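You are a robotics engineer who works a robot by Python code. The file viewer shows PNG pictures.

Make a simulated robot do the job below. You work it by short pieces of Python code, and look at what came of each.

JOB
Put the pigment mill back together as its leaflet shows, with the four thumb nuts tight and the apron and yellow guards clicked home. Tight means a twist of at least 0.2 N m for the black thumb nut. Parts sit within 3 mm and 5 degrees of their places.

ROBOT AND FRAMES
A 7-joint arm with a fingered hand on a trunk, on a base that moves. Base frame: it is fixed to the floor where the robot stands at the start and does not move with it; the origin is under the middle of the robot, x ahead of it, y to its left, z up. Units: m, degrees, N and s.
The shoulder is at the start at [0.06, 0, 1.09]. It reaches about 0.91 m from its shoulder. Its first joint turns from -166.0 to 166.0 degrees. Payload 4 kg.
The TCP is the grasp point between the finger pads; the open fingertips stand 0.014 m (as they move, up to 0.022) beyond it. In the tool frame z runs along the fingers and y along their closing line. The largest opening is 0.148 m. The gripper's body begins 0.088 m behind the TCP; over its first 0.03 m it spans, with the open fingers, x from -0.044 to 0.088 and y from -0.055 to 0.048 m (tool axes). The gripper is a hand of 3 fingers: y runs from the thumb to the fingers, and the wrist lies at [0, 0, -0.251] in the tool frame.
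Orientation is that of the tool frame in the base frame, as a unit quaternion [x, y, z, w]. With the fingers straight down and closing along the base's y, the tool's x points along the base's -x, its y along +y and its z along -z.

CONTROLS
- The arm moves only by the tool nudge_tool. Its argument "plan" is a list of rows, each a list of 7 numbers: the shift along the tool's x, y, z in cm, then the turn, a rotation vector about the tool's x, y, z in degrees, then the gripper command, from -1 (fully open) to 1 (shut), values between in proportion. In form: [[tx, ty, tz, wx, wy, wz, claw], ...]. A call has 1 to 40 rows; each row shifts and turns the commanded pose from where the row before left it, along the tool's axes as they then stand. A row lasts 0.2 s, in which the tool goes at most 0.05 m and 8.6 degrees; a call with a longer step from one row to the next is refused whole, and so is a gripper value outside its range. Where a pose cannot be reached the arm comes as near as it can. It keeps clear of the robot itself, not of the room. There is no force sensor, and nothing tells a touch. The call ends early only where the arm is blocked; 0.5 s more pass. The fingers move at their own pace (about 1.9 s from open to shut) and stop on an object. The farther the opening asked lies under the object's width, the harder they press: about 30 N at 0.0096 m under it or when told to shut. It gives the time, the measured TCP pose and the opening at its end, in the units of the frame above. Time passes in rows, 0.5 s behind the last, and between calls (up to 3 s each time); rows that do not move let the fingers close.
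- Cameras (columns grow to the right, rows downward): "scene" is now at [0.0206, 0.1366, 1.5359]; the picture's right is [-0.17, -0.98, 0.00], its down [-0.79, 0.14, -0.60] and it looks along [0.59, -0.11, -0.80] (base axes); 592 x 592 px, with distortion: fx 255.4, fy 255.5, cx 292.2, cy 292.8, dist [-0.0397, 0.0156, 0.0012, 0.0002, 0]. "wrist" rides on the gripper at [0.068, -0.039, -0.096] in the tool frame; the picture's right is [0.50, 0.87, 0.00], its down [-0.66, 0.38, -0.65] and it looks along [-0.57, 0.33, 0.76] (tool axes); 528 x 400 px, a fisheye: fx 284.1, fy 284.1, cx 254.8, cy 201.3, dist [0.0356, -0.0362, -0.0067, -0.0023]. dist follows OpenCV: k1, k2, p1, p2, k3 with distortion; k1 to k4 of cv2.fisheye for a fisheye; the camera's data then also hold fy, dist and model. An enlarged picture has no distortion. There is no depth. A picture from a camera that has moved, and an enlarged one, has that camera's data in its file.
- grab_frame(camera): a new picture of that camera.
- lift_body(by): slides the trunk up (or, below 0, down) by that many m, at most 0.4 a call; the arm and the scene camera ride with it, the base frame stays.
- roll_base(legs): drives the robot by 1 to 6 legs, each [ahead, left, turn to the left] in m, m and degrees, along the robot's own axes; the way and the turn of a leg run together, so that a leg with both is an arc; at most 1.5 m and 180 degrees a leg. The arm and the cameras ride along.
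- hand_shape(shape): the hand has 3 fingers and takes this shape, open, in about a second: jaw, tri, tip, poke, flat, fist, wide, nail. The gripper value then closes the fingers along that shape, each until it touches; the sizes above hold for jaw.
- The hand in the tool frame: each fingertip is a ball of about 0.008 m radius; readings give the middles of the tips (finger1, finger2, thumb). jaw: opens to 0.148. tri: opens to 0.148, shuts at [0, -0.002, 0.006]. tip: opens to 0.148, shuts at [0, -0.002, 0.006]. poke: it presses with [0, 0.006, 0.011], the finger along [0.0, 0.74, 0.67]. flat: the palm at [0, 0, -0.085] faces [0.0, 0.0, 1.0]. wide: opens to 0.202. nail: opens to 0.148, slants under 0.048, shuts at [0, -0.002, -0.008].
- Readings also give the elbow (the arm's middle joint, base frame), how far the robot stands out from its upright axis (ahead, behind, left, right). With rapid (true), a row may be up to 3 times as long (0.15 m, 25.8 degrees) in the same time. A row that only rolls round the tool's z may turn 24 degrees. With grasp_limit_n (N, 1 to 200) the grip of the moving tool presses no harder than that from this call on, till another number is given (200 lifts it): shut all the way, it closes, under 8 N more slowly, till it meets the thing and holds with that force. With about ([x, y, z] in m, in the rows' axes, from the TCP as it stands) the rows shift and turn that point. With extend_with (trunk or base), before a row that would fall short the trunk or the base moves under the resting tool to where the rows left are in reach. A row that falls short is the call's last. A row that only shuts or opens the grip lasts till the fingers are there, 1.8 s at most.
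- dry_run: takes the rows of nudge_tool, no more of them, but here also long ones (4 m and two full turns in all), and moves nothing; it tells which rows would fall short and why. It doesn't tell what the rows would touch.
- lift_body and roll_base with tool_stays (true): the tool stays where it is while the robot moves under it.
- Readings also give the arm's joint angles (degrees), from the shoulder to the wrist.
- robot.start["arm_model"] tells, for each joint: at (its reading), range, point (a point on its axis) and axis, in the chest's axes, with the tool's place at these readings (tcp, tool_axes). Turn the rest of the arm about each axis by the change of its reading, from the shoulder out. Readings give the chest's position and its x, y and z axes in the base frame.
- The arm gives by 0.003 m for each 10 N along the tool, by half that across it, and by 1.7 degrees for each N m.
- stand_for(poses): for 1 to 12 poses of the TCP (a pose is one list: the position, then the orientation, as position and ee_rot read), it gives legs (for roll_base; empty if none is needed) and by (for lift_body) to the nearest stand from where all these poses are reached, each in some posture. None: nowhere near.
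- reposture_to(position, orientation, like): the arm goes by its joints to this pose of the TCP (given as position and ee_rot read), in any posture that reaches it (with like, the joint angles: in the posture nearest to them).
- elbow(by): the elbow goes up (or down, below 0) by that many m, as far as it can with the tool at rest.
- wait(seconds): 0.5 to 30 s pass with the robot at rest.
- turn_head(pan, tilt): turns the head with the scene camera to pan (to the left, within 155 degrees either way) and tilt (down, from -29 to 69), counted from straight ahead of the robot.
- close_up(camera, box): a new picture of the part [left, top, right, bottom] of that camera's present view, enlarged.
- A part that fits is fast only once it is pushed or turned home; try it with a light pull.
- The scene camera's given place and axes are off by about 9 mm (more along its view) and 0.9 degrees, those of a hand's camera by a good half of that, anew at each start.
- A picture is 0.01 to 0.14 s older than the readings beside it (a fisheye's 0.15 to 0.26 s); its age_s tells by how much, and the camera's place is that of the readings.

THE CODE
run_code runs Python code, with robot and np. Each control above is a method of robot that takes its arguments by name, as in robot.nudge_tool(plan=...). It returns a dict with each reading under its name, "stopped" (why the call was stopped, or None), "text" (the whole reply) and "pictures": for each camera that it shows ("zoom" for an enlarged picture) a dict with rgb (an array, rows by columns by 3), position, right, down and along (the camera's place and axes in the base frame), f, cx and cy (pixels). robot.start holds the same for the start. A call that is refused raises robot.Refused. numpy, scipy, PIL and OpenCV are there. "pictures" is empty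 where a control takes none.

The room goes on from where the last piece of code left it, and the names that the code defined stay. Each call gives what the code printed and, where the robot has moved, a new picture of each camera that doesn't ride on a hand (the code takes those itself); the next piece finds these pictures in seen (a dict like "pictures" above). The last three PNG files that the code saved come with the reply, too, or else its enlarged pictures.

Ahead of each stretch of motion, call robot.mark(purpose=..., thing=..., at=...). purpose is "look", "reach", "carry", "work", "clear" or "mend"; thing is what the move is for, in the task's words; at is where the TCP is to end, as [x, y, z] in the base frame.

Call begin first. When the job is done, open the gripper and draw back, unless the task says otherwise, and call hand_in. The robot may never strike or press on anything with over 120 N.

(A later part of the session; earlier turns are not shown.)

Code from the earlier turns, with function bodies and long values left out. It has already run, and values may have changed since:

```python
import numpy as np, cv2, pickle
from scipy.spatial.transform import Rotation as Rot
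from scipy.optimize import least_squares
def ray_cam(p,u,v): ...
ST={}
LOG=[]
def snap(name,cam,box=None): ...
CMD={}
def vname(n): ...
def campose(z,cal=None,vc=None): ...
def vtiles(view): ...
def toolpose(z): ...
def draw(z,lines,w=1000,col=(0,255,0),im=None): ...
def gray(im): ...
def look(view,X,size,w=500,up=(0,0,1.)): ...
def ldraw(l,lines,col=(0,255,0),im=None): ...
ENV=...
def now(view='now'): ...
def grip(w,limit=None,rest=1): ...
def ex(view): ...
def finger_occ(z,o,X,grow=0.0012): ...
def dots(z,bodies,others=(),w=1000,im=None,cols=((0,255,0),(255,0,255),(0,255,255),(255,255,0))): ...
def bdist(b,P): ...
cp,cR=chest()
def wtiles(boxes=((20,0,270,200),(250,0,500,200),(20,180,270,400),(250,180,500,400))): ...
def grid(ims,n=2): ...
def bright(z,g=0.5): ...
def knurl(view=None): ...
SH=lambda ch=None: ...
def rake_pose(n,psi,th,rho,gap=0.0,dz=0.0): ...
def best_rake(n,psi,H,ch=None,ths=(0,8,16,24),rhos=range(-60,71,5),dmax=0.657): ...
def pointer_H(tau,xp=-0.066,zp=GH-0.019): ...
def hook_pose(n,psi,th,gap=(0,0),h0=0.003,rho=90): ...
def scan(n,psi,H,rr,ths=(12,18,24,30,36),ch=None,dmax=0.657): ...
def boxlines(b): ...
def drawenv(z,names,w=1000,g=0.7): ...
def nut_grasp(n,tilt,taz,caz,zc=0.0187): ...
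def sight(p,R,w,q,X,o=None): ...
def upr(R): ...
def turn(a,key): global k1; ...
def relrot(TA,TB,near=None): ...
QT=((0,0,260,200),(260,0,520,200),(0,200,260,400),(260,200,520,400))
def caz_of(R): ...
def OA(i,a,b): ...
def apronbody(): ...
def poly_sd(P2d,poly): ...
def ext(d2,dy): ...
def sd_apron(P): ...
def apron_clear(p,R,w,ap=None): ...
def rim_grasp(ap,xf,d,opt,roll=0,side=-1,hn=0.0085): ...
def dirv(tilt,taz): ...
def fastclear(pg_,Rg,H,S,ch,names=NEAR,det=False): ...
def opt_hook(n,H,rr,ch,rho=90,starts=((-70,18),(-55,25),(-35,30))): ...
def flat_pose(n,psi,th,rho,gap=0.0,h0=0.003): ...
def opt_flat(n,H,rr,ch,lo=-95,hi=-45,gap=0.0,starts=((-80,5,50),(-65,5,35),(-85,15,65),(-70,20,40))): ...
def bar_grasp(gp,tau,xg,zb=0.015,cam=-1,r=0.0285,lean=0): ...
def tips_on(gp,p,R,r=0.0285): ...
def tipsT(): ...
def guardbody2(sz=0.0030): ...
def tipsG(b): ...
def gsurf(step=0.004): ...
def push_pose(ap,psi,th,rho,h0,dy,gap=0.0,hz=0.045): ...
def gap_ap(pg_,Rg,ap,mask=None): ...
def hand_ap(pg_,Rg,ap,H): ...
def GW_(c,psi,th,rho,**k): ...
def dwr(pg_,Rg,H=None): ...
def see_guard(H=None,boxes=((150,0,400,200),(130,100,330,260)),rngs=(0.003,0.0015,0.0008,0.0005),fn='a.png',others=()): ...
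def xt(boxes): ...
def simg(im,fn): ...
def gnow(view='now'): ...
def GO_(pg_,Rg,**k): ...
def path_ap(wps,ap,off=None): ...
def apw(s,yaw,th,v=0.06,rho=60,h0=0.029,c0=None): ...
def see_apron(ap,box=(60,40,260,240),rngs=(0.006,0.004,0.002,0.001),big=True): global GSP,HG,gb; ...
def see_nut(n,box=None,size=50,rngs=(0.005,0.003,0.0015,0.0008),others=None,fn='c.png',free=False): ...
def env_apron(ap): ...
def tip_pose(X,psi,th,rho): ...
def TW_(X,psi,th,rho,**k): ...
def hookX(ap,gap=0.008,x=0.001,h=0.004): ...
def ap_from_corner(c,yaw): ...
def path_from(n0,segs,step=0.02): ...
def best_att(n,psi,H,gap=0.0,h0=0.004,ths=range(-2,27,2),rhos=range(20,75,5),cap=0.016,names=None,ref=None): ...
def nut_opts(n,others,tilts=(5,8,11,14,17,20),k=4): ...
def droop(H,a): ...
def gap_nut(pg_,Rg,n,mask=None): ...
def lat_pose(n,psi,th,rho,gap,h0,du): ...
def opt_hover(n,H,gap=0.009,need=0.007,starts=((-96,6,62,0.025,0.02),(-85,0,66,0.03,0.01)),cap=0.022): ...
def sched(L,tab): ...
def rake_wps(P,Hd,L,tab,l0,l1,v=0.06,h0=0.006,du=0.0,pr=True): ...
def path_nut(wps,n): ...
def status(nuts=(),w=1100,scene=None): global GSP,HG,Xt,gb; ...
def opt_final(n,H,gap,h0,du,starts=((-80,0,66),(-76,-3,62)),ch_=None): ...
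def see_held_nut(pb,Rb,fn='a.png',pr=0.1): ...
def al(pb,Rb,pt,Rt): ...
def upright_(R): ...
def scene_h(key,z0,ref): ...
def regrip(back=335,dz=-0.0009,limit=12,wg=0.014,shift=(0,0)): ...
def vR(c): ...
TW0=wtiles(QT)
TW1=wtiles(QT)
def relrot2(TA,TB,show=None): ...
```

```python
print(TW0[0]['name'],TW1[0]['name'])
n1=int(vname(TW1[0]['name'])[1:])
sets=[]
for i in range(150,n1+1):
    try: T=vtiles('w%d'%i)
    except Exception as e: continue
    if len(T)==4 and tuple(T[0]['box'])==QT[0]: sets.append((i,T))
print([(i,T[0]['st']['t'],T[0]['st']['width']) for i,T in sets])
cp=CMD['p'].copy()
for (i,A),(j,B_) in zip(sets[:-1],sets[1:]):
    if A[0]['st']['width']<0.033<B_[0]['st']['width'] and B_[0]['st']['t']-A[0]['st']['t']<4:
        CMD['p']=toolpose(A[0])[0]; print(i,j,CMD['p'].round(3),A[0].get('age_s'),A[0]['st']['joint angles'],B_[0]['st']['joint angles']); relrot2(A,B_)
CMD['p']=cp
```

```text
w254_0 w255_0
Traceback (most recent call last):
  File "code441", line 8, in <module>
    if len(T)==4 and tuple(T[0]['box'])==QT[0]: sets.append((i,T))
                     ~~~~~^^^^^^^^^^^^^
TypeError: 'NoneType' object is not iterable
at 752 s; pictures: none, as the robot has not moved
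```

```python
sets=[]
for i in range(150,n1+1):
    try: T=[t for t in vtiles('w%d'%i) if t['box'] is not None]
    except Exception as e: continue
    if len(T)==4 and tuple(T[0]['box'])==QT[0]: sets.append((i,T))
print([(i,T[0]['st']['t'],T[0]['st']['width']) for i,T in sets])
cp=CMD['p'].copy(); PAIRS=[]
for (i,A),(j,B_) in zip(sets[:-1],sets[1:]):
    if A[0]['st']['width']<0.035<B_[0]['st']['width'] and B_[0]['st']['t']-A[0]['st']['t']<4:
        CMD['p']=toolpose(A[0])[0]; print(i,j,CMD['p'].round(3),A[0].get('age_s'),A[0]['st']['joint angles'],B_[0]['st']['joint angles']); relrot2(A,B_); PAIRS.append((A,B_))
CMD['p']=cp
```

```text
[(172, 499.9, 0.0195), (173, 501.4, 0.0367), (176, 506.8, 0.0249), (177, 508.3, 0.0394), (181, 518.6, 0.025), (182, 520.3, 0.0393), (185, 524.6, 0.0254), (187, 526.1, 0.0254), (192, 533.6, 0.017), (193, 535.1, 0.0401), (241, 732.0, 0.0246), (242, 734.3, 0.0401), (249, 743.6, 0.0255), (250, 745.2, 0.0395), (254, 750.2, 0.0226), (255, 751.7, 0.0377)]
172 173 [ 0.608 -0.267  1.01 ] 0.238 [-9.9, 6.1, -52.2, 122.7, 6.5, 53.7, 130.6] [-10.0, 5.9, -52.3, 122.7, 6.3, 53.8, 131.2]
n 435 shift mm [-0.72  0.4   0.73] deg [-0.03   0.008 -0.369] sd [0.006 0.007 0.003] med res 0.16 => twist N m 0.217
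176 177 [ 0.608 -0.267  1.01 ] 0.231 [-9.9, 6.0, -51.9, 122.9, 6.0, 53.9, 91.1] [-10.0, 6.0, -52.0, 122.5, 5.9, 54.0, 92.0]
n 251 shift mm [ 1.88 -1.6   1.66] deg [-0.157 -0.141 -0.871] sd [0.009 0.018 0.007] med res 0.43 => twist N m 0.512
181 182 [ 0.769 -0.264  1.01 ] 0.251 [-7.5, 31.9, -47.7, 93.9, 25.1, 65.9, 20.3] [-7.5, 31.9, -47.8, 93.5, 25.2, 66.1, 20.8]
n 533 shift mm [ 2.   -0.36  1.63] deg [-0.035 -0.191 -0.437] sd [0.008 0.007 0.003] med res 0.13 => twist N m 0.257
192 193 [ 0.769 -0.264  1.008] 0.234 [-17.6, 41.4, -66.7, 93.9, 39.8, 71.8, 101.2] [-17.7, 41.5, -67.0, 93.9, 39.9, 72.0, 102.0]
n 530 shift mm [-1.08 -0.02  0.83] deg [-0.011  0.047 -0.847] sd [0.006 0.012 0.004] med res 0.08 => twist N m 0.498
241 242 [ 0.606 -0.116  1.009] 0.226 [133.0, 14.0, 125.5, 135.8, -14.1, 53.4, 121.9] [133.1, 14.0, 125.4, 135.6, -14.0, 53.4, 122.0]
n 388 shift mm [ 1.69 -1.2   2.07] deg [ 0.069 -0.24  -0.399] sd [0.006 0.014 0.005] med res 0.45 => twist N m 0.234
249 250 [ 0.766 -0.114  1.009] 0.246 [53.7, 27.3, 57.6, 105.4, -26.0, 62.1, 110.3] [53.5, 27.2, 57.6, 105.1, -25.9, 62.1, 110.7]
n 538 shift mm [1.62 1.72 1.66] deg [ 0.027 -0.181 -1.614] sd [0.006 0.013 0.004] med res 0.17 => twist N m 0.949
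254 255 [ 0.606 -0.116  1.009] 0.255 [123.2, 17.9, 118.1, 135.5, -19.3, 54.9, 74.3] [123.3, 17.8, 118.0, 135.4, -19.2, 54.9, 74.5]
n 408 shift mm [1.3  0.02 0.46] deg [-0.031 -0.122 -0.243] sd [0.007 0.008 0.005] med res 0.22 => twist N m 0.143
at 752 s; pictures: none, as the robot has not moved
```

```python
grip(0.010,21,rest=1)
k1=knurl(); ex(vname(k1['name'])); print(ST['fingertips'])
turn(42,'L3')
```

```text
t 753.0 width 0.0237 r [0.0175 0.018  0.0172] z [0.0056 0.0045 0.005 ] None
exact-cmd mm [ 1.37  2.14 -2.31] deg [0.13 0.16 0.05]
[[0.015, 0.009, 0.0056], [-0.0153, 0.0095, 0.0045], [-0.0002, -0.0172, 0.005]]
err mm [ 0.6239  2.2659 -1.9066] deg [0.2513 0.0502 0.3258]
exact-cmd mm [ 1.11  1.35 -2.07] deg [0.17 0.06 0.34]
[131.1, 14.1, 123.7, 135.5, -14.3, 53.4, 110.9] [[0.017, 0.0015, 0.0037], [-0.01, 0.0153, 0.0039], [0.0004, -0.0159, 0.0049]] {'R1': 1475, 'R3': 1611, 'L1': 1507, 'L3': 1707}
at 754 s; pictures: scene, b.png
```

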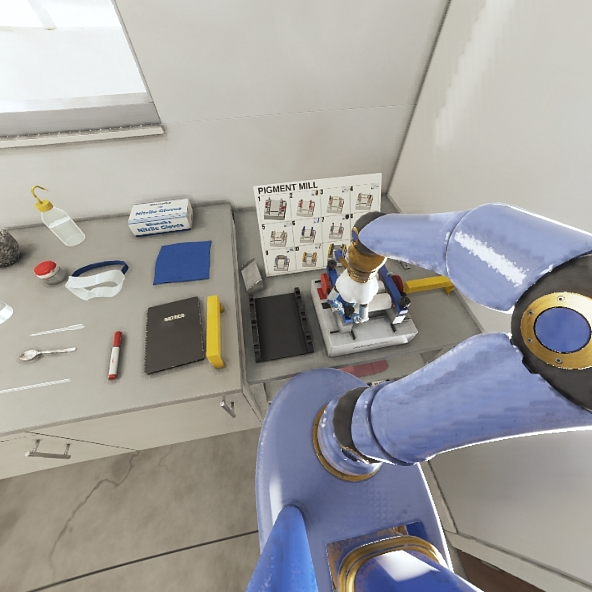

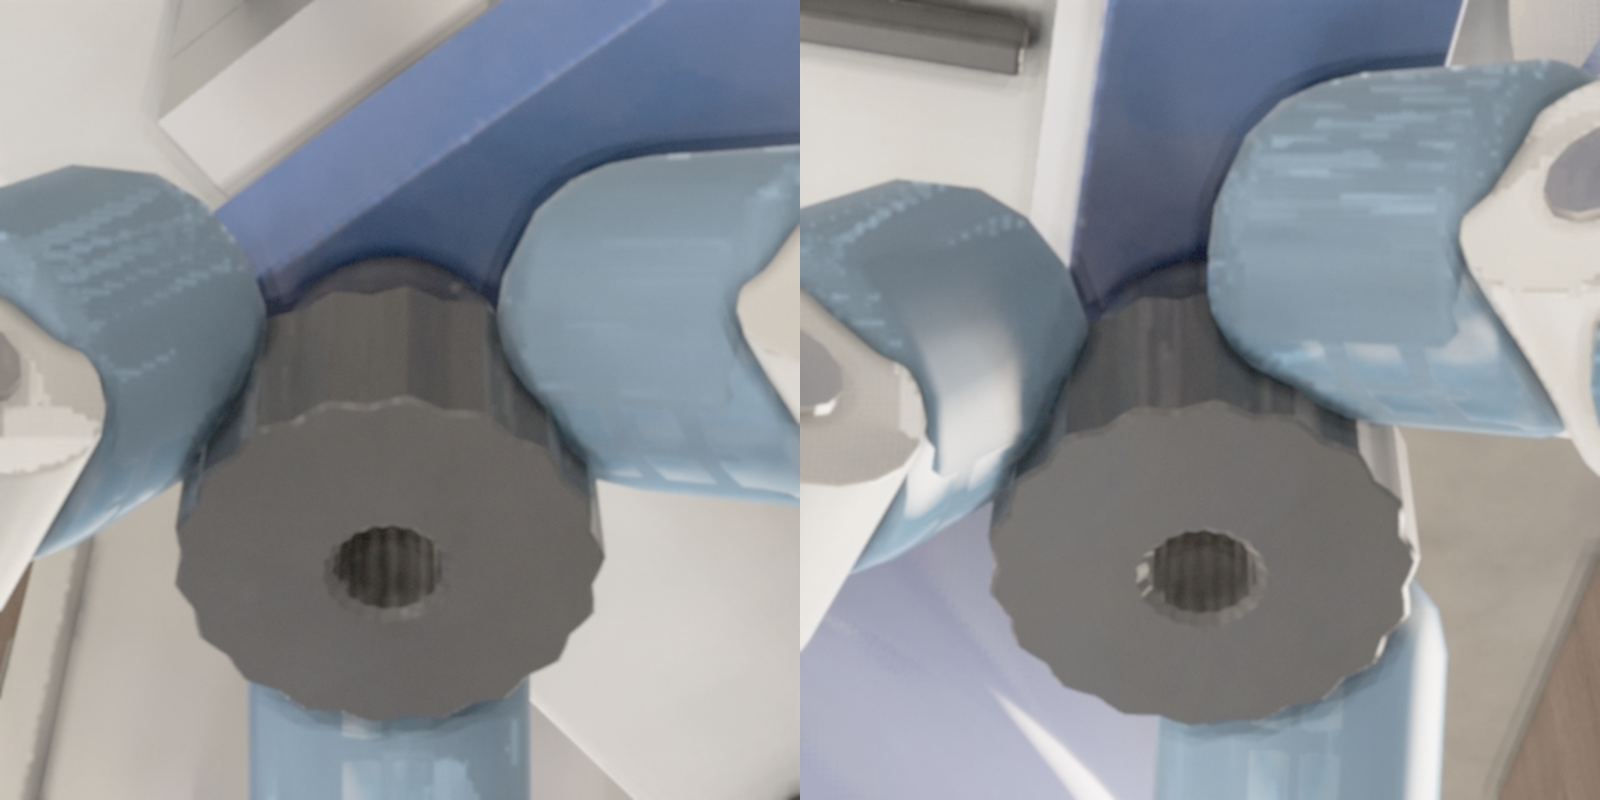

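```python
print(ST['t'], ST['width'], ST['fingertips'], CMD['w'])
for A,B_ in PAIRS:
    s=A[0]['st']; print(A[0]['name'],s['t'],s['width'],s['fingertips'],(toolpose(A[0])[0]).round(4))
ims=[]
for A,B_ in PAIRS:
    ims.append(dots(bright(dict(A[1])),[],w=480).crop((0,330,200,480)).resize((280,210)) if False else None)
TW0=wtiles(QT)
def cropc(T):
    l=look(vname(T[0]['name']),toolpose(T[0])[0]+np.array([0,0,-0.004]),0.075,w=380)
    return ldraw(l,[])
try:
    simg(grid([cropc(A) for A,_ in PAIRS]+[cropc(TW0)],4),'a.png')
except Exception as e: print('no crops',e)
```

```text
754.2 0.0226 [[0.017, 0.0015, 0.0037], [-0.01, 0.0153, 0.0039], [0.0004, -0.0159, 0.0049]] 0.01
w172_0 499.9 0.0195 [[0.0158, 0.0057, 0.0052], [-0.015, 0.01, 0.0058], [0.0002, -0.0163, 0.0055]] [ 0.6078 -0.2668  1.0102]
w176_0 506.8 0.0249 [[0.0178, 0.004, 0.0046], [-0.0083, 0.0137, 0.0031], [0.0001, -0.0178, 0.0036]] [ 0.6078 -0.2668  1.0099]
w181_0 518.6 0.025 [[0.0176, 0.0056, 0.0053], [-0.0159, 0.0029, 0.0036], [-0.0003, -0.0168, 0.0042]] [ 0.7687 -0.2642  1.01  ]
w192_0 533.6 0.017 [[0.0172, 0.0025, 0.0041], [-0.0119, 0.0146, 0.0051], [0.0006, -0.0165, 0.0057]] [ 0.7685 -0.264   1.0083]
w241_0 732.0 0.0246 [[0.0191, 0.0062, 0.0053], [-0.0146, 0.0049, 0.0036], [0.0, -0.0162, 0.0039]] [ 0.606  -0.1161  1.0088]
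w249_0 743.6 0.0255 [[0.0165, 0.0054, 0.0051], [-0.0128, 0.0099, 0.0048], [-0.0006, -0.0179, 0.0036]] [ 0.7663 -0.1143  1.009 ]
w254_0 750.2 0.0226 [[0.0175, 0.0048, 0.0055], [-0.0102, 0.0137, 0.0037], [0.0003, -0.017, 0.005]] [ 0.606  -0.1161  1.0088]
exact-cmd mm [ 1.11  1.35 -2.07] deg [0.17 0.06 0.34]
at 754 s; pictures: a.png
```

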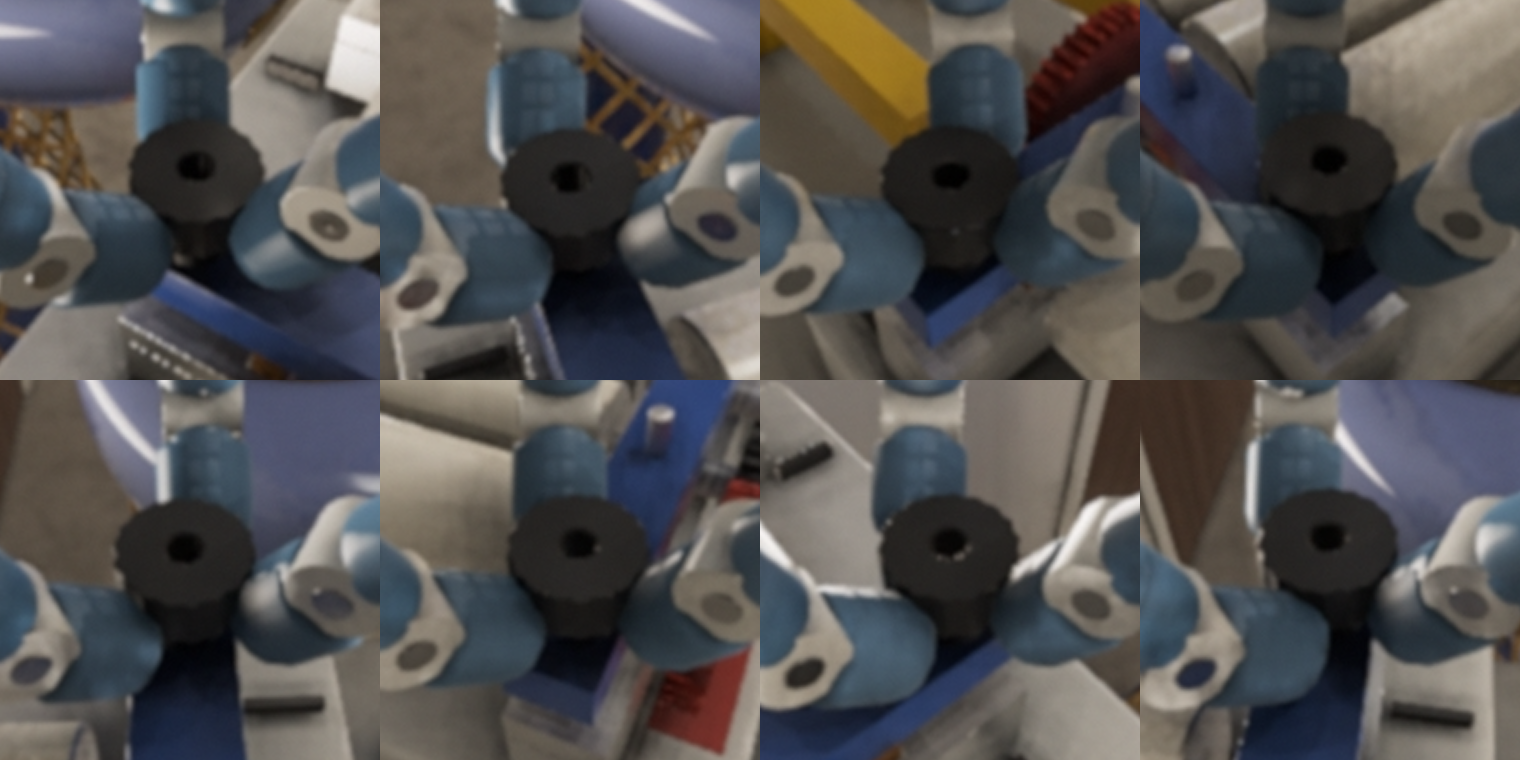

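```python
import inspect
print(now(), tipsT())
p_l,R_l=now()
grip(0.039,rest=2)
TW1=wtiles(QT)
print(relrot2(TW0,TW1))
snap('now','wrist'); p_u,R_u=now()
from scipy.spatial.transform import Rotation as Rot
print('reading', np.degrees(Rot.from_matrix(R_u@R_l.T).as_rotvec()), (p_u-p_l)*1000)
```

```text
(array([0.5816, 0.242 , 0.9889]), array([[-0.8033,  0.0202,  0.5953],
       [-0.0075,  0.999 , -0.044 ],
       [-0.5956, -0.0398, -0.8023]])) [[ 0.017   0.0015  0.0037]
 [-0.01    0.0153  0.0039]
 [ 0.0004 -0.0159  0.0049]]
t 755.9 width 0.0398 r [0.0272 0.0269 0.0276] z [0.0057 0.0057 0.0062] None
exact-cmd mm [ 1.76  2.04 -1.73] deg [ 0.25  0.03 -0.1 ]
n 457 shift mm [ 0.3  -0.04  1.19] deg [-0.057 -0.133 -0.235] sd [0.005 0.013 0.004] med res 0.28 => twist N m 0.138
[ 0.0003 -0.      0.0012 -0.001  -0.0023 -0.0041]
reading [-50.0596  11.8116 153.7568] [  26.167  -356.0345   18.1588]
at 756 s; pictures: scene, 2000_zoom.png, 2001_zoom.png, 2002_zoom.png
```

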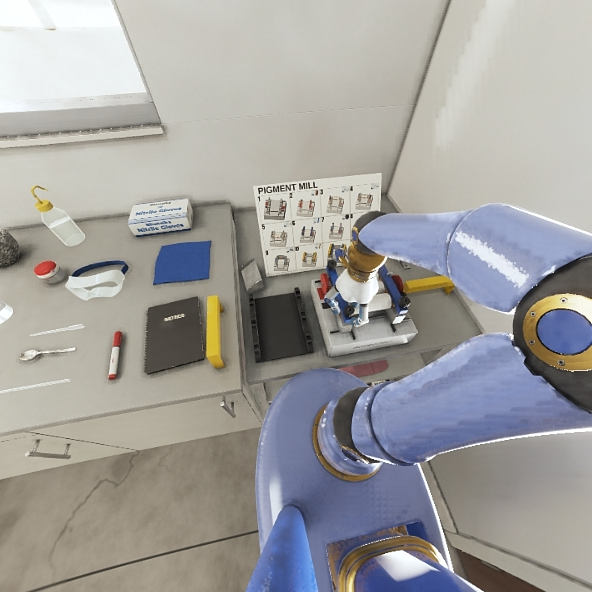

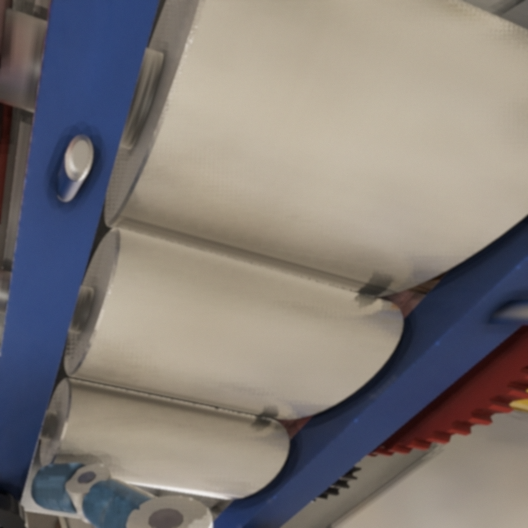

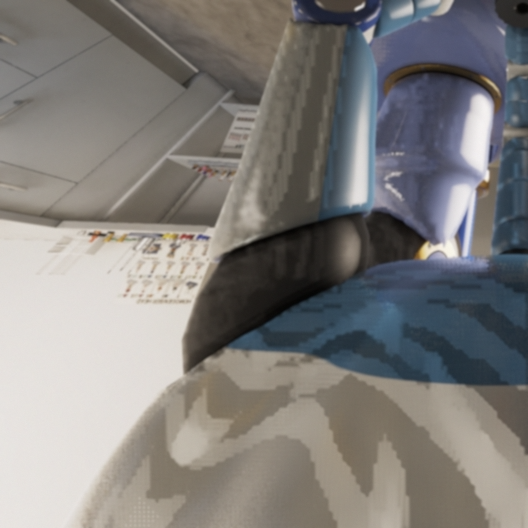

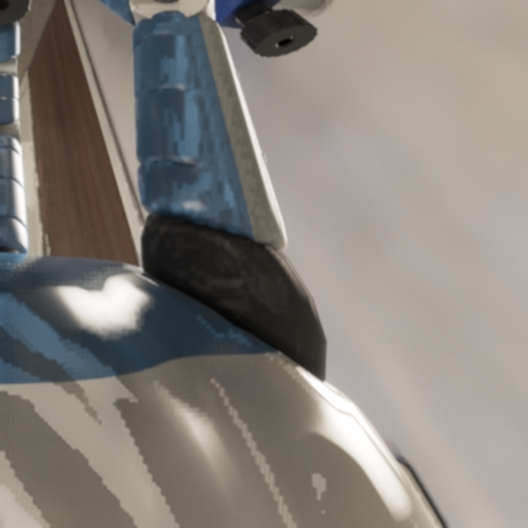

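```python
import cv2
print(type(TW0), len(TW0), [ (k, type(v)) for k,v in TW0[0].items()])
ims=[]
for a,b in zip(TW0,TW1):
    A=a['rgb'];Bq=b['rgb']
    ims.append(np.dstack([A[...,1],Bq[...,1],Bq[...,1]]))
    print(a['f'],a['cx'],a['cy'],A.shape)
from PIL import Image
Image.fromarray(np.vstack([np.hstack(ims[:2]),np.hstack(ims[2:])])).save('a.png')
import dis
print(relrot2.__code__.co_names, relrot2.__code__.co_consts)
```

```text
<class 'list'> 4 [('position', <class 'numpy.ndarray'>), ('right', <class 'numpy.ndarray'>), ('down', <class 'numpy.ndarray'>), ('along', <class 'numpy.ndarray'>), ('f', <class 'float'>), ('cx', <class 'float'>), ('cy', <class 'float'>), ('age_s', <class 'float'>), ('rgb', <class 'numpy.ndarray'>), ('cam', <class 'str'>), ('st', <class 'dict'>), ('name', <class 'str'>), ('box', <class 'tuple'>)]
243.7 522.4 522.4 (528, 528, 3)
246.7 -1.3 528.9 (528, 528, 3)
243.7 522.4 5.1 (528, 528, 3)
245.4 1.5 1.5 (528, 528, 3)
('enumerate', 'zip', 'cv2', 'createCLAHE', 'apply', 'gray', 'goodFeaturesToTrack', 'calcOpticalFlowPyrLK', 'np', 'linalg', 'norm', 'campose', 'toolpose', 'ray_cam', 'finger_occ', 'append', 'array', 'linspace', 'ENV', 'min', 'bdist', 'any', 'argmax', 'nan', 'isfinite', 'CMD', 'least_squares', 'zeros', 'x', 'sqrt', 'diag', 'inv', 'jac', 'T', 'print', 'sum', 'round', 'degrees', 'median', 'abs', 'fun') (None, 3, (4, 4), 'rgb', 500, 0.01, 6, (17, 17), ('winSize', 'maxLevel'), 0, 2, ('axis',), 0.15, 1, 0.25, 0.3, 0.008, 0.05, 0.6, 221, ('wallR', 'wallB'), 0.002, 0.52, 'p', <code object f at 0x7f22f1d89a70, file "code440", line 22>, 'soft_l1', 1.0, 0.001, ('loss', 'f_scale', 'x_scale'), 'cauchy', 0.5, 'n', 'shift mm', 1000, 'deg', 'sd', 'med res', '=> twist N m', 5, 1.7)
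at 756 s; pictures: a.png
```

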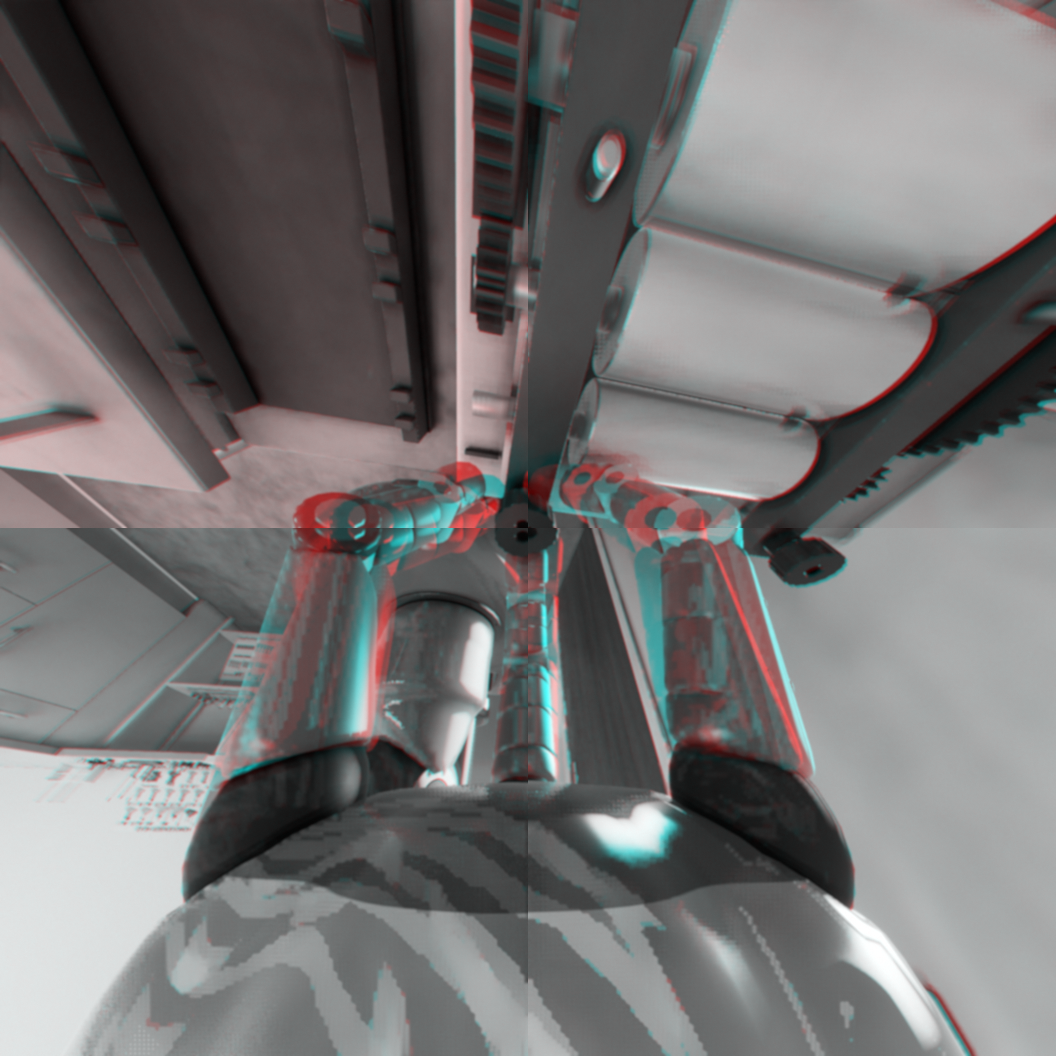

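```python
print(len(LOG)); print(LOG[-1] if not isinstance(LOG[-1],dict) else list(LOG[-1].keys()))
for L_ in LOG[-75:]:
    try:
        ft=np.array(L_['fingertips'])
        print(L_['t'], np.round(L_['position'],4), 'j7',L_['joint angles'][6],'w',L_['width'],'az',np.round(np.degrees(np.arctan2(ft[:,1],ft[:,0])),0),'r',np.round(np.hypot(ft[:,0],ft[:,1])*1000,1),'z',np.round(ft[:,2]*1000,1))
    except Exception as e:
        print(str(L_)[:200])
print(len(PAIRS), type(PAIRS))
```

```text
999999999012, 0.0, 0.0, 0.0, 0.5675675675675675]], {}, "t: 689.0\nposition: [0.6176, 0.0086, 1.0118]\nee_rot: [0.824, -0.566, 0.001, -0.002]\nw
([[0, 0, 0, 0, 0, 0, 0.8108108108108107], [0, 0, 0, 0, 0, 0, 0.8108108108108107]], {'grasp_limit_n': 12}, "t: 690.2\nposition: [0.6179, 0.0074, 1.0109]\nee_rot: [0.824, -0.566, 0.002, -0.002]\nwidth: 
([[0, 0, 0, 0, 0, 12.0, 0.8108108108108107], [0, 0, 0, 0, 0, 23.923076923076923, 0.8108108108108107], [0, 0, 0, 0, 0, 23.923076923076923, 0.8108108108108107], [0, 0, 0, 0, 0, 23.923076923076923, 0.810
([[0, 0, 0, 0, 0, 0, 0.5]], {}, "t: 695.1\nposition: [0.6173, 0.0091, 1.0127]\nee_rot: [0.929, -0.371, -0.003, -0.003]\nwidth: 0.0373\nshape: jaw\nfingertips: [[0.0237, 0.0134, 0.007], [-0.0221, 0.013
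([[0, 0, 0, 0, 0, -12.0, 0.5], [0, 0, 0, 0, 0, -23.923076923076923, 0.5], [0, 0, 0, 0, 0, -23.923076923076923, 0.5], [0, 0, 0, 0, 0, -23.923076923076923, 0.5], [0, 0, 0, 0, 0, -23.923076923076923, 0.5
([[2.8703184459401862e-19, -7.390072416718444e-19, 0.08999999999999012, 0.0, 0.0, 0.0, 0.5675675675675675]], {}, "t: 699.5\nposition: [0.6177, 0.0089, 1.0128]\nee_rot: [0.827, -0.563, 0.0, -0.001]\nwi
([[0, 0, 0, 0, 0, 0, 0.8108108108108107], [0, 0, 0, 0, 0, 0, 0.8108108108108107]], {'grasp_limit_n': 12}, "t: 700.8\nposition: [0.6168, 0.0091, 1.0101]\nee_rot: [0.827, -0.562, 0.0, -0.001]\nwidth: 0.
([[0, 0, 0, 0, 0, 12.0, 0.8108108108108107], [0, 0, 0, 0, 0, 23.923076923076923, 0.8108108108108107], [0, 0, 0, 0, 0, 23.923076923076923, 0.8108108108108107], [0, 0, 0, 0, 0, 23.923076923076923, 0.810
([[0, 0, 0, 0, 0, 0, 0.5]], {}, "t: 706.9\nposition: [0.6174, 0.0098, 1.011]\nee_rot: [0.929, -0.37, 0.0, -0.001]\nwidth: 0.0366\nshape: jaw\nfingertips: [[0.0227, 0.0127, 0.0063], [-0.0234, 0.0123, 0
([[0, 0, 0, 0, 0, -12.0, 0.5], [0, 0, 0, 0, 0, -23.923076923076923, 0.5], [0, 0, 0, 0, 0, -23.923076923076923, 0.5], [0, 0, 0, 0, 0, -23.923076923076923, 0.5], [0, 0, 0, 0, 0, -23.923076923076923, 0.5
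([[2.8703184459401877e-19, -7.390072416718444e-19, 0.08999999999999012, 0.0, 0.0, 0.0, 0.5675675675675675]], {}, "t: 711.2\nposition: [0.6171, 0.0093, 1.0087]\nee_rot: [0.826, -0.564, 0.001, -0.003]\n
([[0, 0, 0, 0, 0, 0, 0.8108108108108107], [0, 0, 0, 0, 0, 0, 0.8108108108108107]], {'grasp_limit_n': 12}, "t: 713.2\nposition: [0.6174, 0.0088, 1.0098]\nee_rot: [0.826, -0.564, 0.001, -0.002]\nwidth: 
([[0, 0, 0, 0, 0, 12.0, 0.8108108108108107], [0, 0, 0, 0, 0, 23.923076923076923, 0.8108108108108107], [0, 0, 0, 0, 0, 23.923076923076923, 0.8108108108108107], [0, 0, 0, 0, 0, 23.923076923076923, 0.810
([[0, 0, 0, 0, 0, 0, 0.5]], {}, "t: 718.4\nposition: [0.6178, 0.0101, 1.0115]\nee_rot: [0.929, -0.371, -0.002, -0.002]\nwidth: 0.0352\nshape: jaw\nfingertips: [[0.0228, 0.0126, 0.0058], [-0.0234, 0.01
([[0, 0, 0, 0, 0, -12.0, 0.5], [0, 0, 0, 0, 0, -22.76923076923077, 0.5], [0, 0, 0, 0, 0, -22.76923076923077, 0.5], [0, 0, 0, 0, 0, -22.76923076923077, 0.5], [0, 0, 0, 0, 0, -22.76923076923077, 0.5], [
([[3.152685178405016e-19, -2.889756791083899e-18, 0.3300000000000082, 0.0, 0.0, 0.0, 0.5675675675675675]], {}, "t: 722.6\nposition: [0.618, 0.0088, 1.006]\nee_rot: [0.745, -0.667, -0.001, -0.001]\nwid
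([[0, 0, 0, 0, 0, 0, 0.8648648648648649], [0, 0, 0, 0, 0, 0, 0.8648648648648649]], {'grasp_limit_n': 21}, "t: 723.9\nposition: [0.6178, 0.007, 1.0055]\nee_rot: [0.745, -0.667, -0.001, -0.001]\nwidth: 
([[0, 0, 0, 0, 0, 12.0, 0.8648648648648649], [0, 0, 0, 0, 0, 22.0, 0.8648648648648649], [0, 0, 0, 0, 0, 22.0, 0.8648648648648649], [0, 0, 0, 0, 0, 22.0, 0.8648648648648649], [0, 0, 0, 0, 0, 12.0, 0.86
([[0, 0, 0, 0, 0, 20.0, 0.8648648648648649], [0, 0, 0, 0, 0, 20.0, 0.8648648648648649], [0, 0, 0, 0, 0, 0, 0.8648648648648649], [0, 0, 0, 0, 0, 0, 0.8648648648648649]], {}, "t: 726.9\nposition: [0.618
([[0, 0, 0, 0, 0, 16.666666666666668, 0.8648648648648649], [0, 0, 0, 0, 0, 16.666666666666668, 0.8648648648648649], [0, 0, 0, 0, 0, 16.666666666666668, 0.8648648648648649], [0, 0, 0, 0, 0, 0, 0.864864
([[0, 0, 0, 0, 0, 20.0, 0.8648648648648649], [0, 0, 0, 0, 0, 20.0, 0.8648648648648649], [0, 0, 0, 0, 0, 0, 0.8648648648648649], [0, 0, 0, 0, 0, 0, 0.8648648648648649]], {}, "t: 728.9\nposition: [0.617
([[0, 0, 0, 0, 0, 12.5, 0.8648648648648649], [0, 0, 0, 0, 0, 12.5, 0.8648648648648649], [0, 0, 0, 0, 0, 0, 0.8648648648648649], [0, 0, 0, 0, 0, 0, 0.8648648648648649]], {}, "t: 730.0\nposition: [0.617
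([[0, 0, 0, 0, 0, 12.5, 0.8648648648648649], [0, 0, 0, 0, 0, 12.5, 0.8648648648648649], [0, 0, 0, 0, 0, 0, 0.8648648648648649], [0, 0, 0, 0, 0, 0, 0.8648648648648649]], {}, "t: 730.9\nposition: [0.615
([[0, 0, 0, 0, 0, 12.5, 0.8648648648648649], [0, 0, 0, 0, 0, 12.5, 0.8648648648648649], [0, 0, 0, 0, 0, 0, 0.8648648648648649], [0, 0, 0, 0, 0, 0, 0.8648648648648649]], {}, "t: 732.0\nposition: [0.614
([[0, 0, 0, 0, 0, 0, 0.4729729729729729], [0, 0, 0, 0, 0, 0, 0.4729729729729729], [0, 0, 0, 0, 0, 0, 0.4729729729729729]], {}, "t: 734.3\nposition: [0.6167, 0.0083, 1.0066]\nee_rot: [0.987, -0.163, 0.
([[0.0019156671776170966, -0.0011370953951140986, -1.007145634920681, -6.340291167462227e-20, 2.044852135974176e-19, -0.028571319108326443, 0.4729729729729728], [0.5395069633909978, -0.319875047181529
([[0, 0, 0, 0, 0, 0, 0.8648648648648649], [0, 0, 0, 0, 0, 0, 0.8648648648648649]], {'grasp_limit_n': 21}, "t: 738.7\nposition: [0.7738, 0.0424, 1.0069]\nee_rot: [-0.142, 0.99, 0.002, -0.001]\nwidth: 0
([[0, 0, 0, 0, 0, 16.666666666666668, 0.8648648648648649], [0, 0, 0, 0, 0, 16.666666666666668, 0.8648648648648649], [0, 0, 0, 0, 0, 16.666666666666668, 0.8648648648648649], [0, 0, 0, 0, 0, 0, 0.864864
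([[0, 0, 0, 0, 0, 15.0, 0.8648648648648649], [0, 0, 0, 0, 0, 15.0, 0.8648648648648649], [0, 0, 0, 0, 0, 0, 0.8648648648648649], [0, 0, 0, 0, 0, 0, 0.8648648648648649]], {}, "t: 740.8\nposition: [0.775
([[0, 0, 0, 0, 0, 20.0, 0.8648648648648649], [0, 0, 0, 0, 0, 20.0, 0.8648648648648649], [0, 0, 0, 0, 0, 0, 0.8648648648648649], [0, 0, 0, 0, 0, 0, 0.8648648648648649]], {}, "t: 741.8\nposition: [0.774
([[0, 0, 0, 0, 0, 20.0, 0.8648648648648649], [0, 0, 0, 0, 0, 20.0, 0.8648648648648649], [0, 0, 0, 0, 0, 0, 0.8648648648648649], [0, 0, 0, 0, 0, 0, 0.8648648648648649]], {}, "t: 742.7\nposition: [0.774
([[0, 0, 0, 0, 0, 16.0, 0.8648648648648649], [0, 0, 0, 0, 0, 16.0, 0.8648648648648649], [0, 0, 0, 0, 0, 0, 0.8648648648648649], [0, 0, 0, 0, 0, 0, 0.8648648648648649]], {}, "t: 743.6\nposition: [0.772
([[0, 0, 0, 0, 0, 0, 0.4729729729729729], [0, 0, 0, 0, 0, 0, 0.4729729729729729], [0, 0, 0, 0, 0, 0, 0.4729729729729729]], {}, "t: 745.2\nposition: [0.7748, 0.0426, 1.0081]\nee_rot: [0.999, 0.04, -0.0
([[0.0, 0.0, -0.849333333333302, 0.0, 0.0, 0.0, 0.4729729729729728], [-0.8134663601437825, 0.10986429215761775, -1.701098245614041, 0.0, 0.0, -3.070305941902158, 0.4729729729729728], [-2.4420102605981
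([[0, 0, 0, 0, 0, 0, 0.8648648648648649], [0, 0, 0, 0, 0, 0, 0.8648648648648649]], {'grasp_limit_n': 21}, "t: 748.9\nposition: [0.6183, 0.0095, 1.0059]\nee_rot: [0.846, 0.533, -0.001, 0.0]\nwidth: 0.0
([[0, 0, 0, 0, 0, 15.0, 0.8648648648648649], [0, 0, 0, 0, 0, 15.0, 0.8648648648648649], [0, 0, 0, 0, 0, 0, 0.8648648648648649], [0, 0, 0, 0, 0, 0, 0.8648648648648649]], {}, "t: 750.2\nposition: [0.616
([[0, 0, 0, 0, 0, 0, 0.4729729729729729], [0, 0, 0, 0, 0, 0, 0.4729729729729729], [0, 0, 0, 0, 0, 0, 0.4729729729729729]], {}, "t: 751.7\nposition: [0.617, 0.0079, 1.0063]\nee_rot: [0.955, 0.296, -0.0
([[0, 0, 0, 0, 0, 0, 0.8648648648648649], [0, 0, 0, 0, 0, 0, 0.8648648648648649]], {'grasp_limit_n': 21}, "t: 753.0\nposition: [0.6162, 0.0079, 1.0054]\nee_rot: [0.955, 0.297, -0.002, -0.001]\nwidth: 
([[0, 0, 0, 0, 0, 21.0, 0.8648648648648649], [0, 0, 0, 0, 0, 21.0, 0.8648648648648649], [0, 0, 0, 0, 0, 0, 0.8648648648648649], [0, 0, 0, 0, 0, 0, 0.8648648648648649]], {}, "t: 754.2\nposition: [0.617
([[0, 0, 0, 0, 0, 0, 0.4729729729729729], [0, 0, 0, 0, 0, 0, 0.4729729729729729], [0, 0, 0, 0, 0, 0, 0.4729729729729729]], {}, "t: 755.9\nposition: [0.6179, 0.0095, 1.0069]\nee_rot: [0.998, -0.067, 0.
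7 <class 'list'>
at 756 s; pictures: none, as the robot has not moved
```

```python
import re, json
def parse(txt):
    d={}
    for ln in txt.split('\n'):
        if ':' in ln:
            k,v=ln.split(':',1)
            try: d[k.strip()]=json.loads(v)
            except: d[k.strip()]=v
    return d
for L_ in LOG[-120:]:
    d=parse(L_[2]); rows=np.array(L_[0]) if len(L_[0]) else np.zeros((1,7))
    ft=np.array(d['fingertips']); q=d['ee_rot']
    yaw=2*np.degrees(np.arctan2(q[1],q[0]))
    rs=rows[:,5].sum()
    if abs(rs)>200: continue
    print('%.1f'%d['t'], np.round(d['position'],4),'roll %.0f'%rs,L_[1].get('grasp_limit_n',''),'yaw %.1f'%yaw,'j7',d['joint angles'][6],'w',d['width'],'az',np.round(np.degrees(np.arctan2(ft[:,1],ft[:,0])),0),'r',np.round(np.hypot(ft[:,0],ft[:,1])*1000,1),'z',np.round(ft[:,2]*1000,1))
for P_ in PAIRS: print([ (x if isinstance(x,(str,int,float)) else type(x)) for x in P_])
```

```text
[ 40. 138. -89.] r [14.2 13.6 26.9] z [2.2 2.  6.4]
607.2 [0.5203 0.3512 0.9676] roll 0  yaw 190.8 j7 42.0 w 0.033 az [ 40. 138. -89.] r [14.2 13.6 27.7] z [2.2 2.  6. ]
608.8 [0.5224 0.3514 0.9663] roll 0  yaw 190.9 j7 42.1 w 0.0525 az [ 31. 151. -91.] r [33.  33.9 34.3] z [4.9 6.  5.5]
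612.5 [0.9389 0.3338 0.9111] roll -1  yaw 192.2 j7 -59.3 w 0.0399 az [ 28. 150. -89.] r [26.8 27.9 28.2] z [5.1 5.6 5.9]
613.8 [0.9427 0.3328 0.8727] roll 0  yaw 192.2 j7 -59.3 w 0.0399 az [ 28. 150. -89.] r [26.8 27.9 28.2] z [5.1 5.6 5.9]
615.1 [0.9427 0.333  0.8729] roll 0 12 yaw 192.3 j7 -59.3 w 0.0218 az [ 30. 152. -90.] r [18.  19.1 16.4] z [4.6 4.9 5. ]
618.7 [0.7739 0.0422 1.0307] roll -91  yaw -75.9 j7 -152.5 w 0.0222 az [ 25. 154. -90.] r [17.9 17.8 16.4] z [5.  4.9 5. ]
619.9 [0.7752 0.0404 1.0216] roll -0  yaw -75.7 j7 -151.6 w 0.0222 az [ 25. 154. -90.] r [17.9 17.8 16.4] z [5.  4.9 5. ]
620.9 [0.7747 0.0408 1.012 ] roll 0  yaw -75.7 j7 -151.3 w 0.0218 az [ 25. 152. -90.] r [17.9 18.8 16.4] z [5.  6.7 5. ]
622.1 [0.7768 0.0413 1.0125] roll 0  yaw -75.7 j7 -151.4 w 0.0375 az [ 29. 151. -90.] r [24.9 26.1 26.2] z [5.4 4.9 6.4]
623.0 [0.7742 0.0418 1.0123] roll -8  yaw -67.4 j7 -156.0 w 0.033 az [ 32. 150. -91.] r [21.6 22.2 21.3] z [4.9 4.9 4.8]
624.3 [0.7741 0.0418 1.0118] roll 0 12 yaw -67.6 j7 -156.0 w 0.022 az [ 29. 150. -90.] r [17.7 18.6 17.3] z [5.3 4.6 5.1]
629.5 [0.773  0.0427 1.0135] roll 0  yaw -42.6 j7 141.2 w 0.0371 az [ 31. 150. -89.] r [26.6 26.3 25.5] z [6.6 6.  5.6]
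634.0 [0.7745 0.0414 1.0113] roll 0  yaw -67.6 j7 -155.7 w 0.0321 az [ 30. 149. -88.] r [23.2 23.6 24. ] z [5.4 5.9 4.7]
635.8 [0.7742 0.0415 1.0108] roll 0 12 yaw -67.6 j7 -155.7 w 0.0227 az [ 33. 154. -91.] r [17.6 17.2 17.4] z [6.2 4.9 5.5]
640.9 [0.7748 0.0419 1.0129] roll 0  yaw -42.3 j7 141.5 w 0.0369 az [ 30. 149. -88.] r [26.2 25.9 25.5] z [5.7 6.  6.7]
645.3 [0.7735 0.042  1.0118] roll 0  yaw -67.8 j7 -155.7 w 0.0313 az [ 28. 149. -89.] r [22.4 23.9 23.8] z [6.  5.7 6. ]
646.5 [0.7735 0.0425 1.0107] roll 0 12 yaw -67.8 j7 -155.6 w 0.0226 az [ 31. 151. -90.] r [19.9 17.5 16.5] z [6.  4.6 5.5]
651.3 [0.7741 0.0423 1.0113] roll 0  yaw -42.8 j7 141.1 w 0.038 az [ 28. 149. -92.] r [26.  24.4 26.5] z [5.2 5.9 5.8]
655.6 [0.775  0.0426 1.0098] roll 0  yaw -67.7 j7 -156.0 w 0.0309 az [ 28. 150. -90.] r [23.  23.2 23.6] z [6.  5.8 5.6]
656.8 [0.774  0.0423 1.0096] roll 0 12 yaw -67.7 j7 -156.0 w 0.0216 az [ 31. 150. -93.] r [18.  17.5 17.1] z [4.6 5.7 5. ]
661.6 [0.7736 0.0424 1.0099] roll 0  yaw -17.5 j7 118.3 w 0.0387 az [ 31. 149. -91.] r [28.  28.3 27.3] z [5.8 6.4 6.8]
665.3 [0.9856 0.3414 0.9123] roll -96  yaw 79.2 j7 53.6 w 0.0386 az [ 31. 149. -91.] r [26.7 26.7 27.3] z [5.1 5.5 6.8]
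666.6 [0.9944 0.3406 0.8724] roll -0  yaw 79.2 j7 52.3 w 0.0386 az [ 31. 149. -91.] r [26.7 26.7 27.3] z [5.1 5.5 6.8]
667.3 [0.9934 0.339  0.8713] roll 0  yaw 79.2 j7 52.4 w 0.0324 az [ 28. 151. -91.] r [18.3 17.7 20.6] z [2.6 3.2 4.2]
668.0 [0.9933 0.3391 0.8716] roll 0 12 yaw 79.2 j7 52.4 w 0.0295 az [ 31. 152. -89.] r [17.6 17.1 19.6] z [3.7 4.3 3.5]
673.0 [0.6162 0.0102 1.0294] roll -194  yaw -80.5 j7 -125.4 w 0.0295 az [ 31. 150. -89.] r [17.6 16.4 19.6] z [3.7 3.9 3.5]
674.9 [0.617  0.0088 1.0125] roll -0  yaw -80.6 j7 -125.5 w 0.0295 az [ 30. 150. -88.] r [17.2 16.4 19.3] z [3.2 3.9 3. ]
676.2 [0.6171 0.0088 1.0124] roll 0  yaw -80.6 j7 -125.5 w 0.0376 az [ 33. 151. -90.] r [24.5 24.  25.5] z [4.8 4.9 5.4]
677.4 [0.6181 0.0089 1.013 ] roll -12  yaw -68.5 j7 -135.5 w 0.0303 az [ 29. 149. -92.] r [24.2 23.8 24.5] z [6.5 6.  6. ]
678.5 [0.6181 0.0091 1.0125] roll 0 12 yaw -68.5 j7 -135.5 w 0.0209 az [ 27. 151. -90.] r [19.1 19.3 17. ] z [6.6 6.4 5.9]
684.6 [0.6174 0.0066 1.014 ] roll 0  yaw -43.2 j7 146.7 w 0.0368 az [ 30. 148. -90.] r [26.8 26.8 25.7] z [6.2 6.  6.2]
689.0 [0.6176 0.0086 1.0118] roll 0  yaw -69.0 j7 -133.2 w 0.0308 az [ 31. 151. -90.] r [21.  20.5 21.7] z [5.  4.2 5. ]
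690.2 [0.6179 0.0074 1.0109] roll 0 12 yaw -69.0 j7 -133.2 w 0.0223 az [ 29. 152. -88.] r [18.4 19.  16.2] z [6.3 4.5 4.1]
695.1 [0.6173 0.0091 1.0127] roll 0  yaw -43.5 j7 147.0 w 0.0373 az [ 29. 149. -92.] r [27.2 25.7 25.5] z [7.  6.6 6.5]
699.5 [0.6177 0.0089 1.0128] roll 0  yaw -68.5 j7 -133.8 w 0.0316 az [ 29. 150. -90.] r [22.3 22.6 23.8] z [6.2 5.1 5.8]
700.8 [0.6168 0.0091 1.0101] roll 0 12 yaw -68.4 j7 -133.7 w 0.0226 az [ 30. 148. -88.] r [17.4 17.6 18. ] z [4.7 4.2 5.4]
706.9 [0.6174 0.0098 1.011 ] roll 0  yaw -43.4 j7 146.8 w 0.0366 az [ 29. 152. -91.] r [26.  26.4 25.9] z [6.3 5.9 4.4]
711.2 [0.6171 0.0093 1.0087] roll 0  yaw -68.7 j7 -134.1 w 0.0307 az [ 29. 148. -91.] r [21.5 21.6 22.8] z [7.1 6.2 6.4]
713.2 [0.6174 0.0088 1.0098] roll 0 12 yaw -68.7 j7 -134.1 w 0.0218 az [ 33. 148. -91.] r [18.5 18.  17.5] z [5.4 4.5 5.7]
718.4 [0.6178 0.0101 1.0115] roll 0  yaw -43.5 j7 146.1 w 0.0352 az [ 29. 152. -91.] r [26.  26.4 27.4] z [5.8 6.1 5.7]
722.6 [0.618  0.0088 1.006 ] roll 0  yaw -83.7 j7 -118.6 w 0.0308 az [ 31. 149. -91.] r [21.9 22.4 23. ] z [6.1 4.9 6.1]
723.9 [0.6178 0.007  1.0055] roll 0 21 yaw -83.7 j7 -118.5 w 0.0244 az [ 32. 152. -88.] r [17.4 17.4 17.2] z [4.5 4.5 3.6]
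725.9 [0.6185 0.0082 1.0064] roll 90  yaw 186.7 j7 -42.7 w 0.024 az [ 30. 152. -88.] r [17.2 16.1 17.4] z [4.7 4.8 5.3]
726.9 [0.6187 0.0082 1.0063] roll 40  yaw 146.4 j7 -11.4 w 0.0238 az [ 34. 150. -88.] r [16.6 17.2 17.4] z [4.6 5.3 5.3]
728.0 [0.6175 0.0088 1.0056] roll 50  yaw 96.2 j7 25.2 w 0.0239 az [ 31. 152. -88.] r [17.9 15.6 17.4] z [5.1 5.7 5.3]
728.9 [0.6178 0.0069 1.0048] roll 40  yaw 56.5 j7 54.8 w 0.0239 az [ 25. 148. -88.] r [16.1 16.3 17.4] z [5.4 4.6 5.3]
730.0 [0.6178 0.007  1.0042] roll 25  yaw 31.6 j7 74.7 w 0.0238 az [ 24. 143. -88.] r [16.9 16.1 17.4] z [4.  5.1 5.3]
730.9 [0.6157 0.0073 1.0061] roll 25  yaw 6.8 j7 97.6 w 0.0239 az [ 20. 145. -88.] r [17.2 15.7 17.4] z [4.7 5.4 5.3]
732.0 [0.6146 0.0089 1.0048] roll 25  yaw -18.4 j7 121.9 w 0.0246 az [ 18. 161. -90.] r [20.1 15.4 16.2] z [5.3 3.6 3.9]
734.3 [0.6167 0.0083 1.0066] roll 0  yaw -18.8 j7 122.0 w 0.0401 az [ 31. 152. -89.] r [27.4 27.  25.9] z [5.7 5.7 6.3]
738.7 [0.7738 0.0424 1.0069] roll 0 21 yaw 196.3 j7 -55.5 w 0.0252 az [ 28. 150. -88.] r [17.9 16.8 18.1] z [5.6 3.3 5. ]
739.9 [0.776  0.0422 1.0065] roll 50  yaw 146.5 j7 -10.7 w 0.0245 az [ 26. 139. -92.] r [18.3 16.  17.9] z [5.  4.2 3.6]
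740.8 [0.7758 0.0417 1.0065] roll 30  yaw 116.5 j7 15.5 w 0.0243 az [ 26. 146. -92.] r [18.3 15.  17.9] z [5.  3.8 3.6]
741.8 [0.7747 0.0404 1.0061] roll 40  yaw 76.6 j7 49.4 w 0.025 az [ 26. 146. -92.] r [16.6 15.  17.9] z [5.3 3.8 3.6]
742.7 [0.7746 0.0407 1.0068] roll 40  yaw 36.6 j7 83.3 w 0.0255 az [ 25. 146. -92.] r [17.  15.  17.9] z [4.7 3.8 3.6]
743.6 [0.7727 0.0416 1.0058] roll 32  yaw 5.3 j7 110.3 w 0.0255 az [ 18. 142. -92.] r [17.4 16.2 17.9] z [5.1 4.8 3.6]
745.2 [0.7748 0.0426 1.0081] roll 0  yaw 4.6 j7 110.7 w 0.0395 az [ 31. 150. -91.] r [28.2 27.6 26.7] z [5.4 6.3 6.2]
747.7 [0.6173 0.0085 1.009 ] roll -60  yaw 64.5 j7 51.4 w 0.0341 az [ 29. 150. -91.] r [25.7 24.9 25.2] z [5.8 6.1 5.7]
748.9 [0.6183 0.0095 1.0059] roll 0 21 yaw 64.4 j7 51.4 w 0.0235 az [ 27. 148. -89.] r [16.2 18.5 17. ] z [4.9 4.1 5. ]
750.2 [0.6164 0.0086 1.0059] roll 30  yaw 34.8 j7 74.3 w 0.0226 az [ 15. 127. -89.] r [18.1 17.1 17. ] z [5.5 3.7 5. ]
751.7 [0.617  0.0079 1.0063] roll 0  yaw 34.4 j7 74.5 w 0.0377 az [ 31. 149. -91.] r [28.  26.9 26.8] z [6.2 5.9 5.6]
753.0 [0.6162 0.0079 1.0054] roll 0 21 yaw 34.6 j7 74.4 w 0.0237 az [ 31. 148. -91.] r [17.5 18.  17.2] z [5.6 4.5 5. ]
754.2 [0.6171 0.0094 1.0069] roll 42  yaw -7.2 j7 110.9 w 0.0226 az [  5. 123. -89.] r [17.1 18.3 15.9] z [3.7 3.9 4.9]
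755.9 [0.6179 0.0095 1.0069] roll 0  yaw -7.7 j7 111.5 w 0.0398 az [ 29. 148. -89.] r [27.2 26.9 27.6] z [5.7 5.7 6.2]
[<class 'list'>, <class 'list'>]
[<class 'list'>, <class 'list'>]
[<class 'list'>, <class 'list'>]
[<class 'list'>, <class 'list'>]
[<class 'list'>, <class 'list'>]
[<class 'list'>, <class 'list'>]
[<class 'list'>, <class 'list'>]
at 756 s; pictures: none, as the robot has not moved
```

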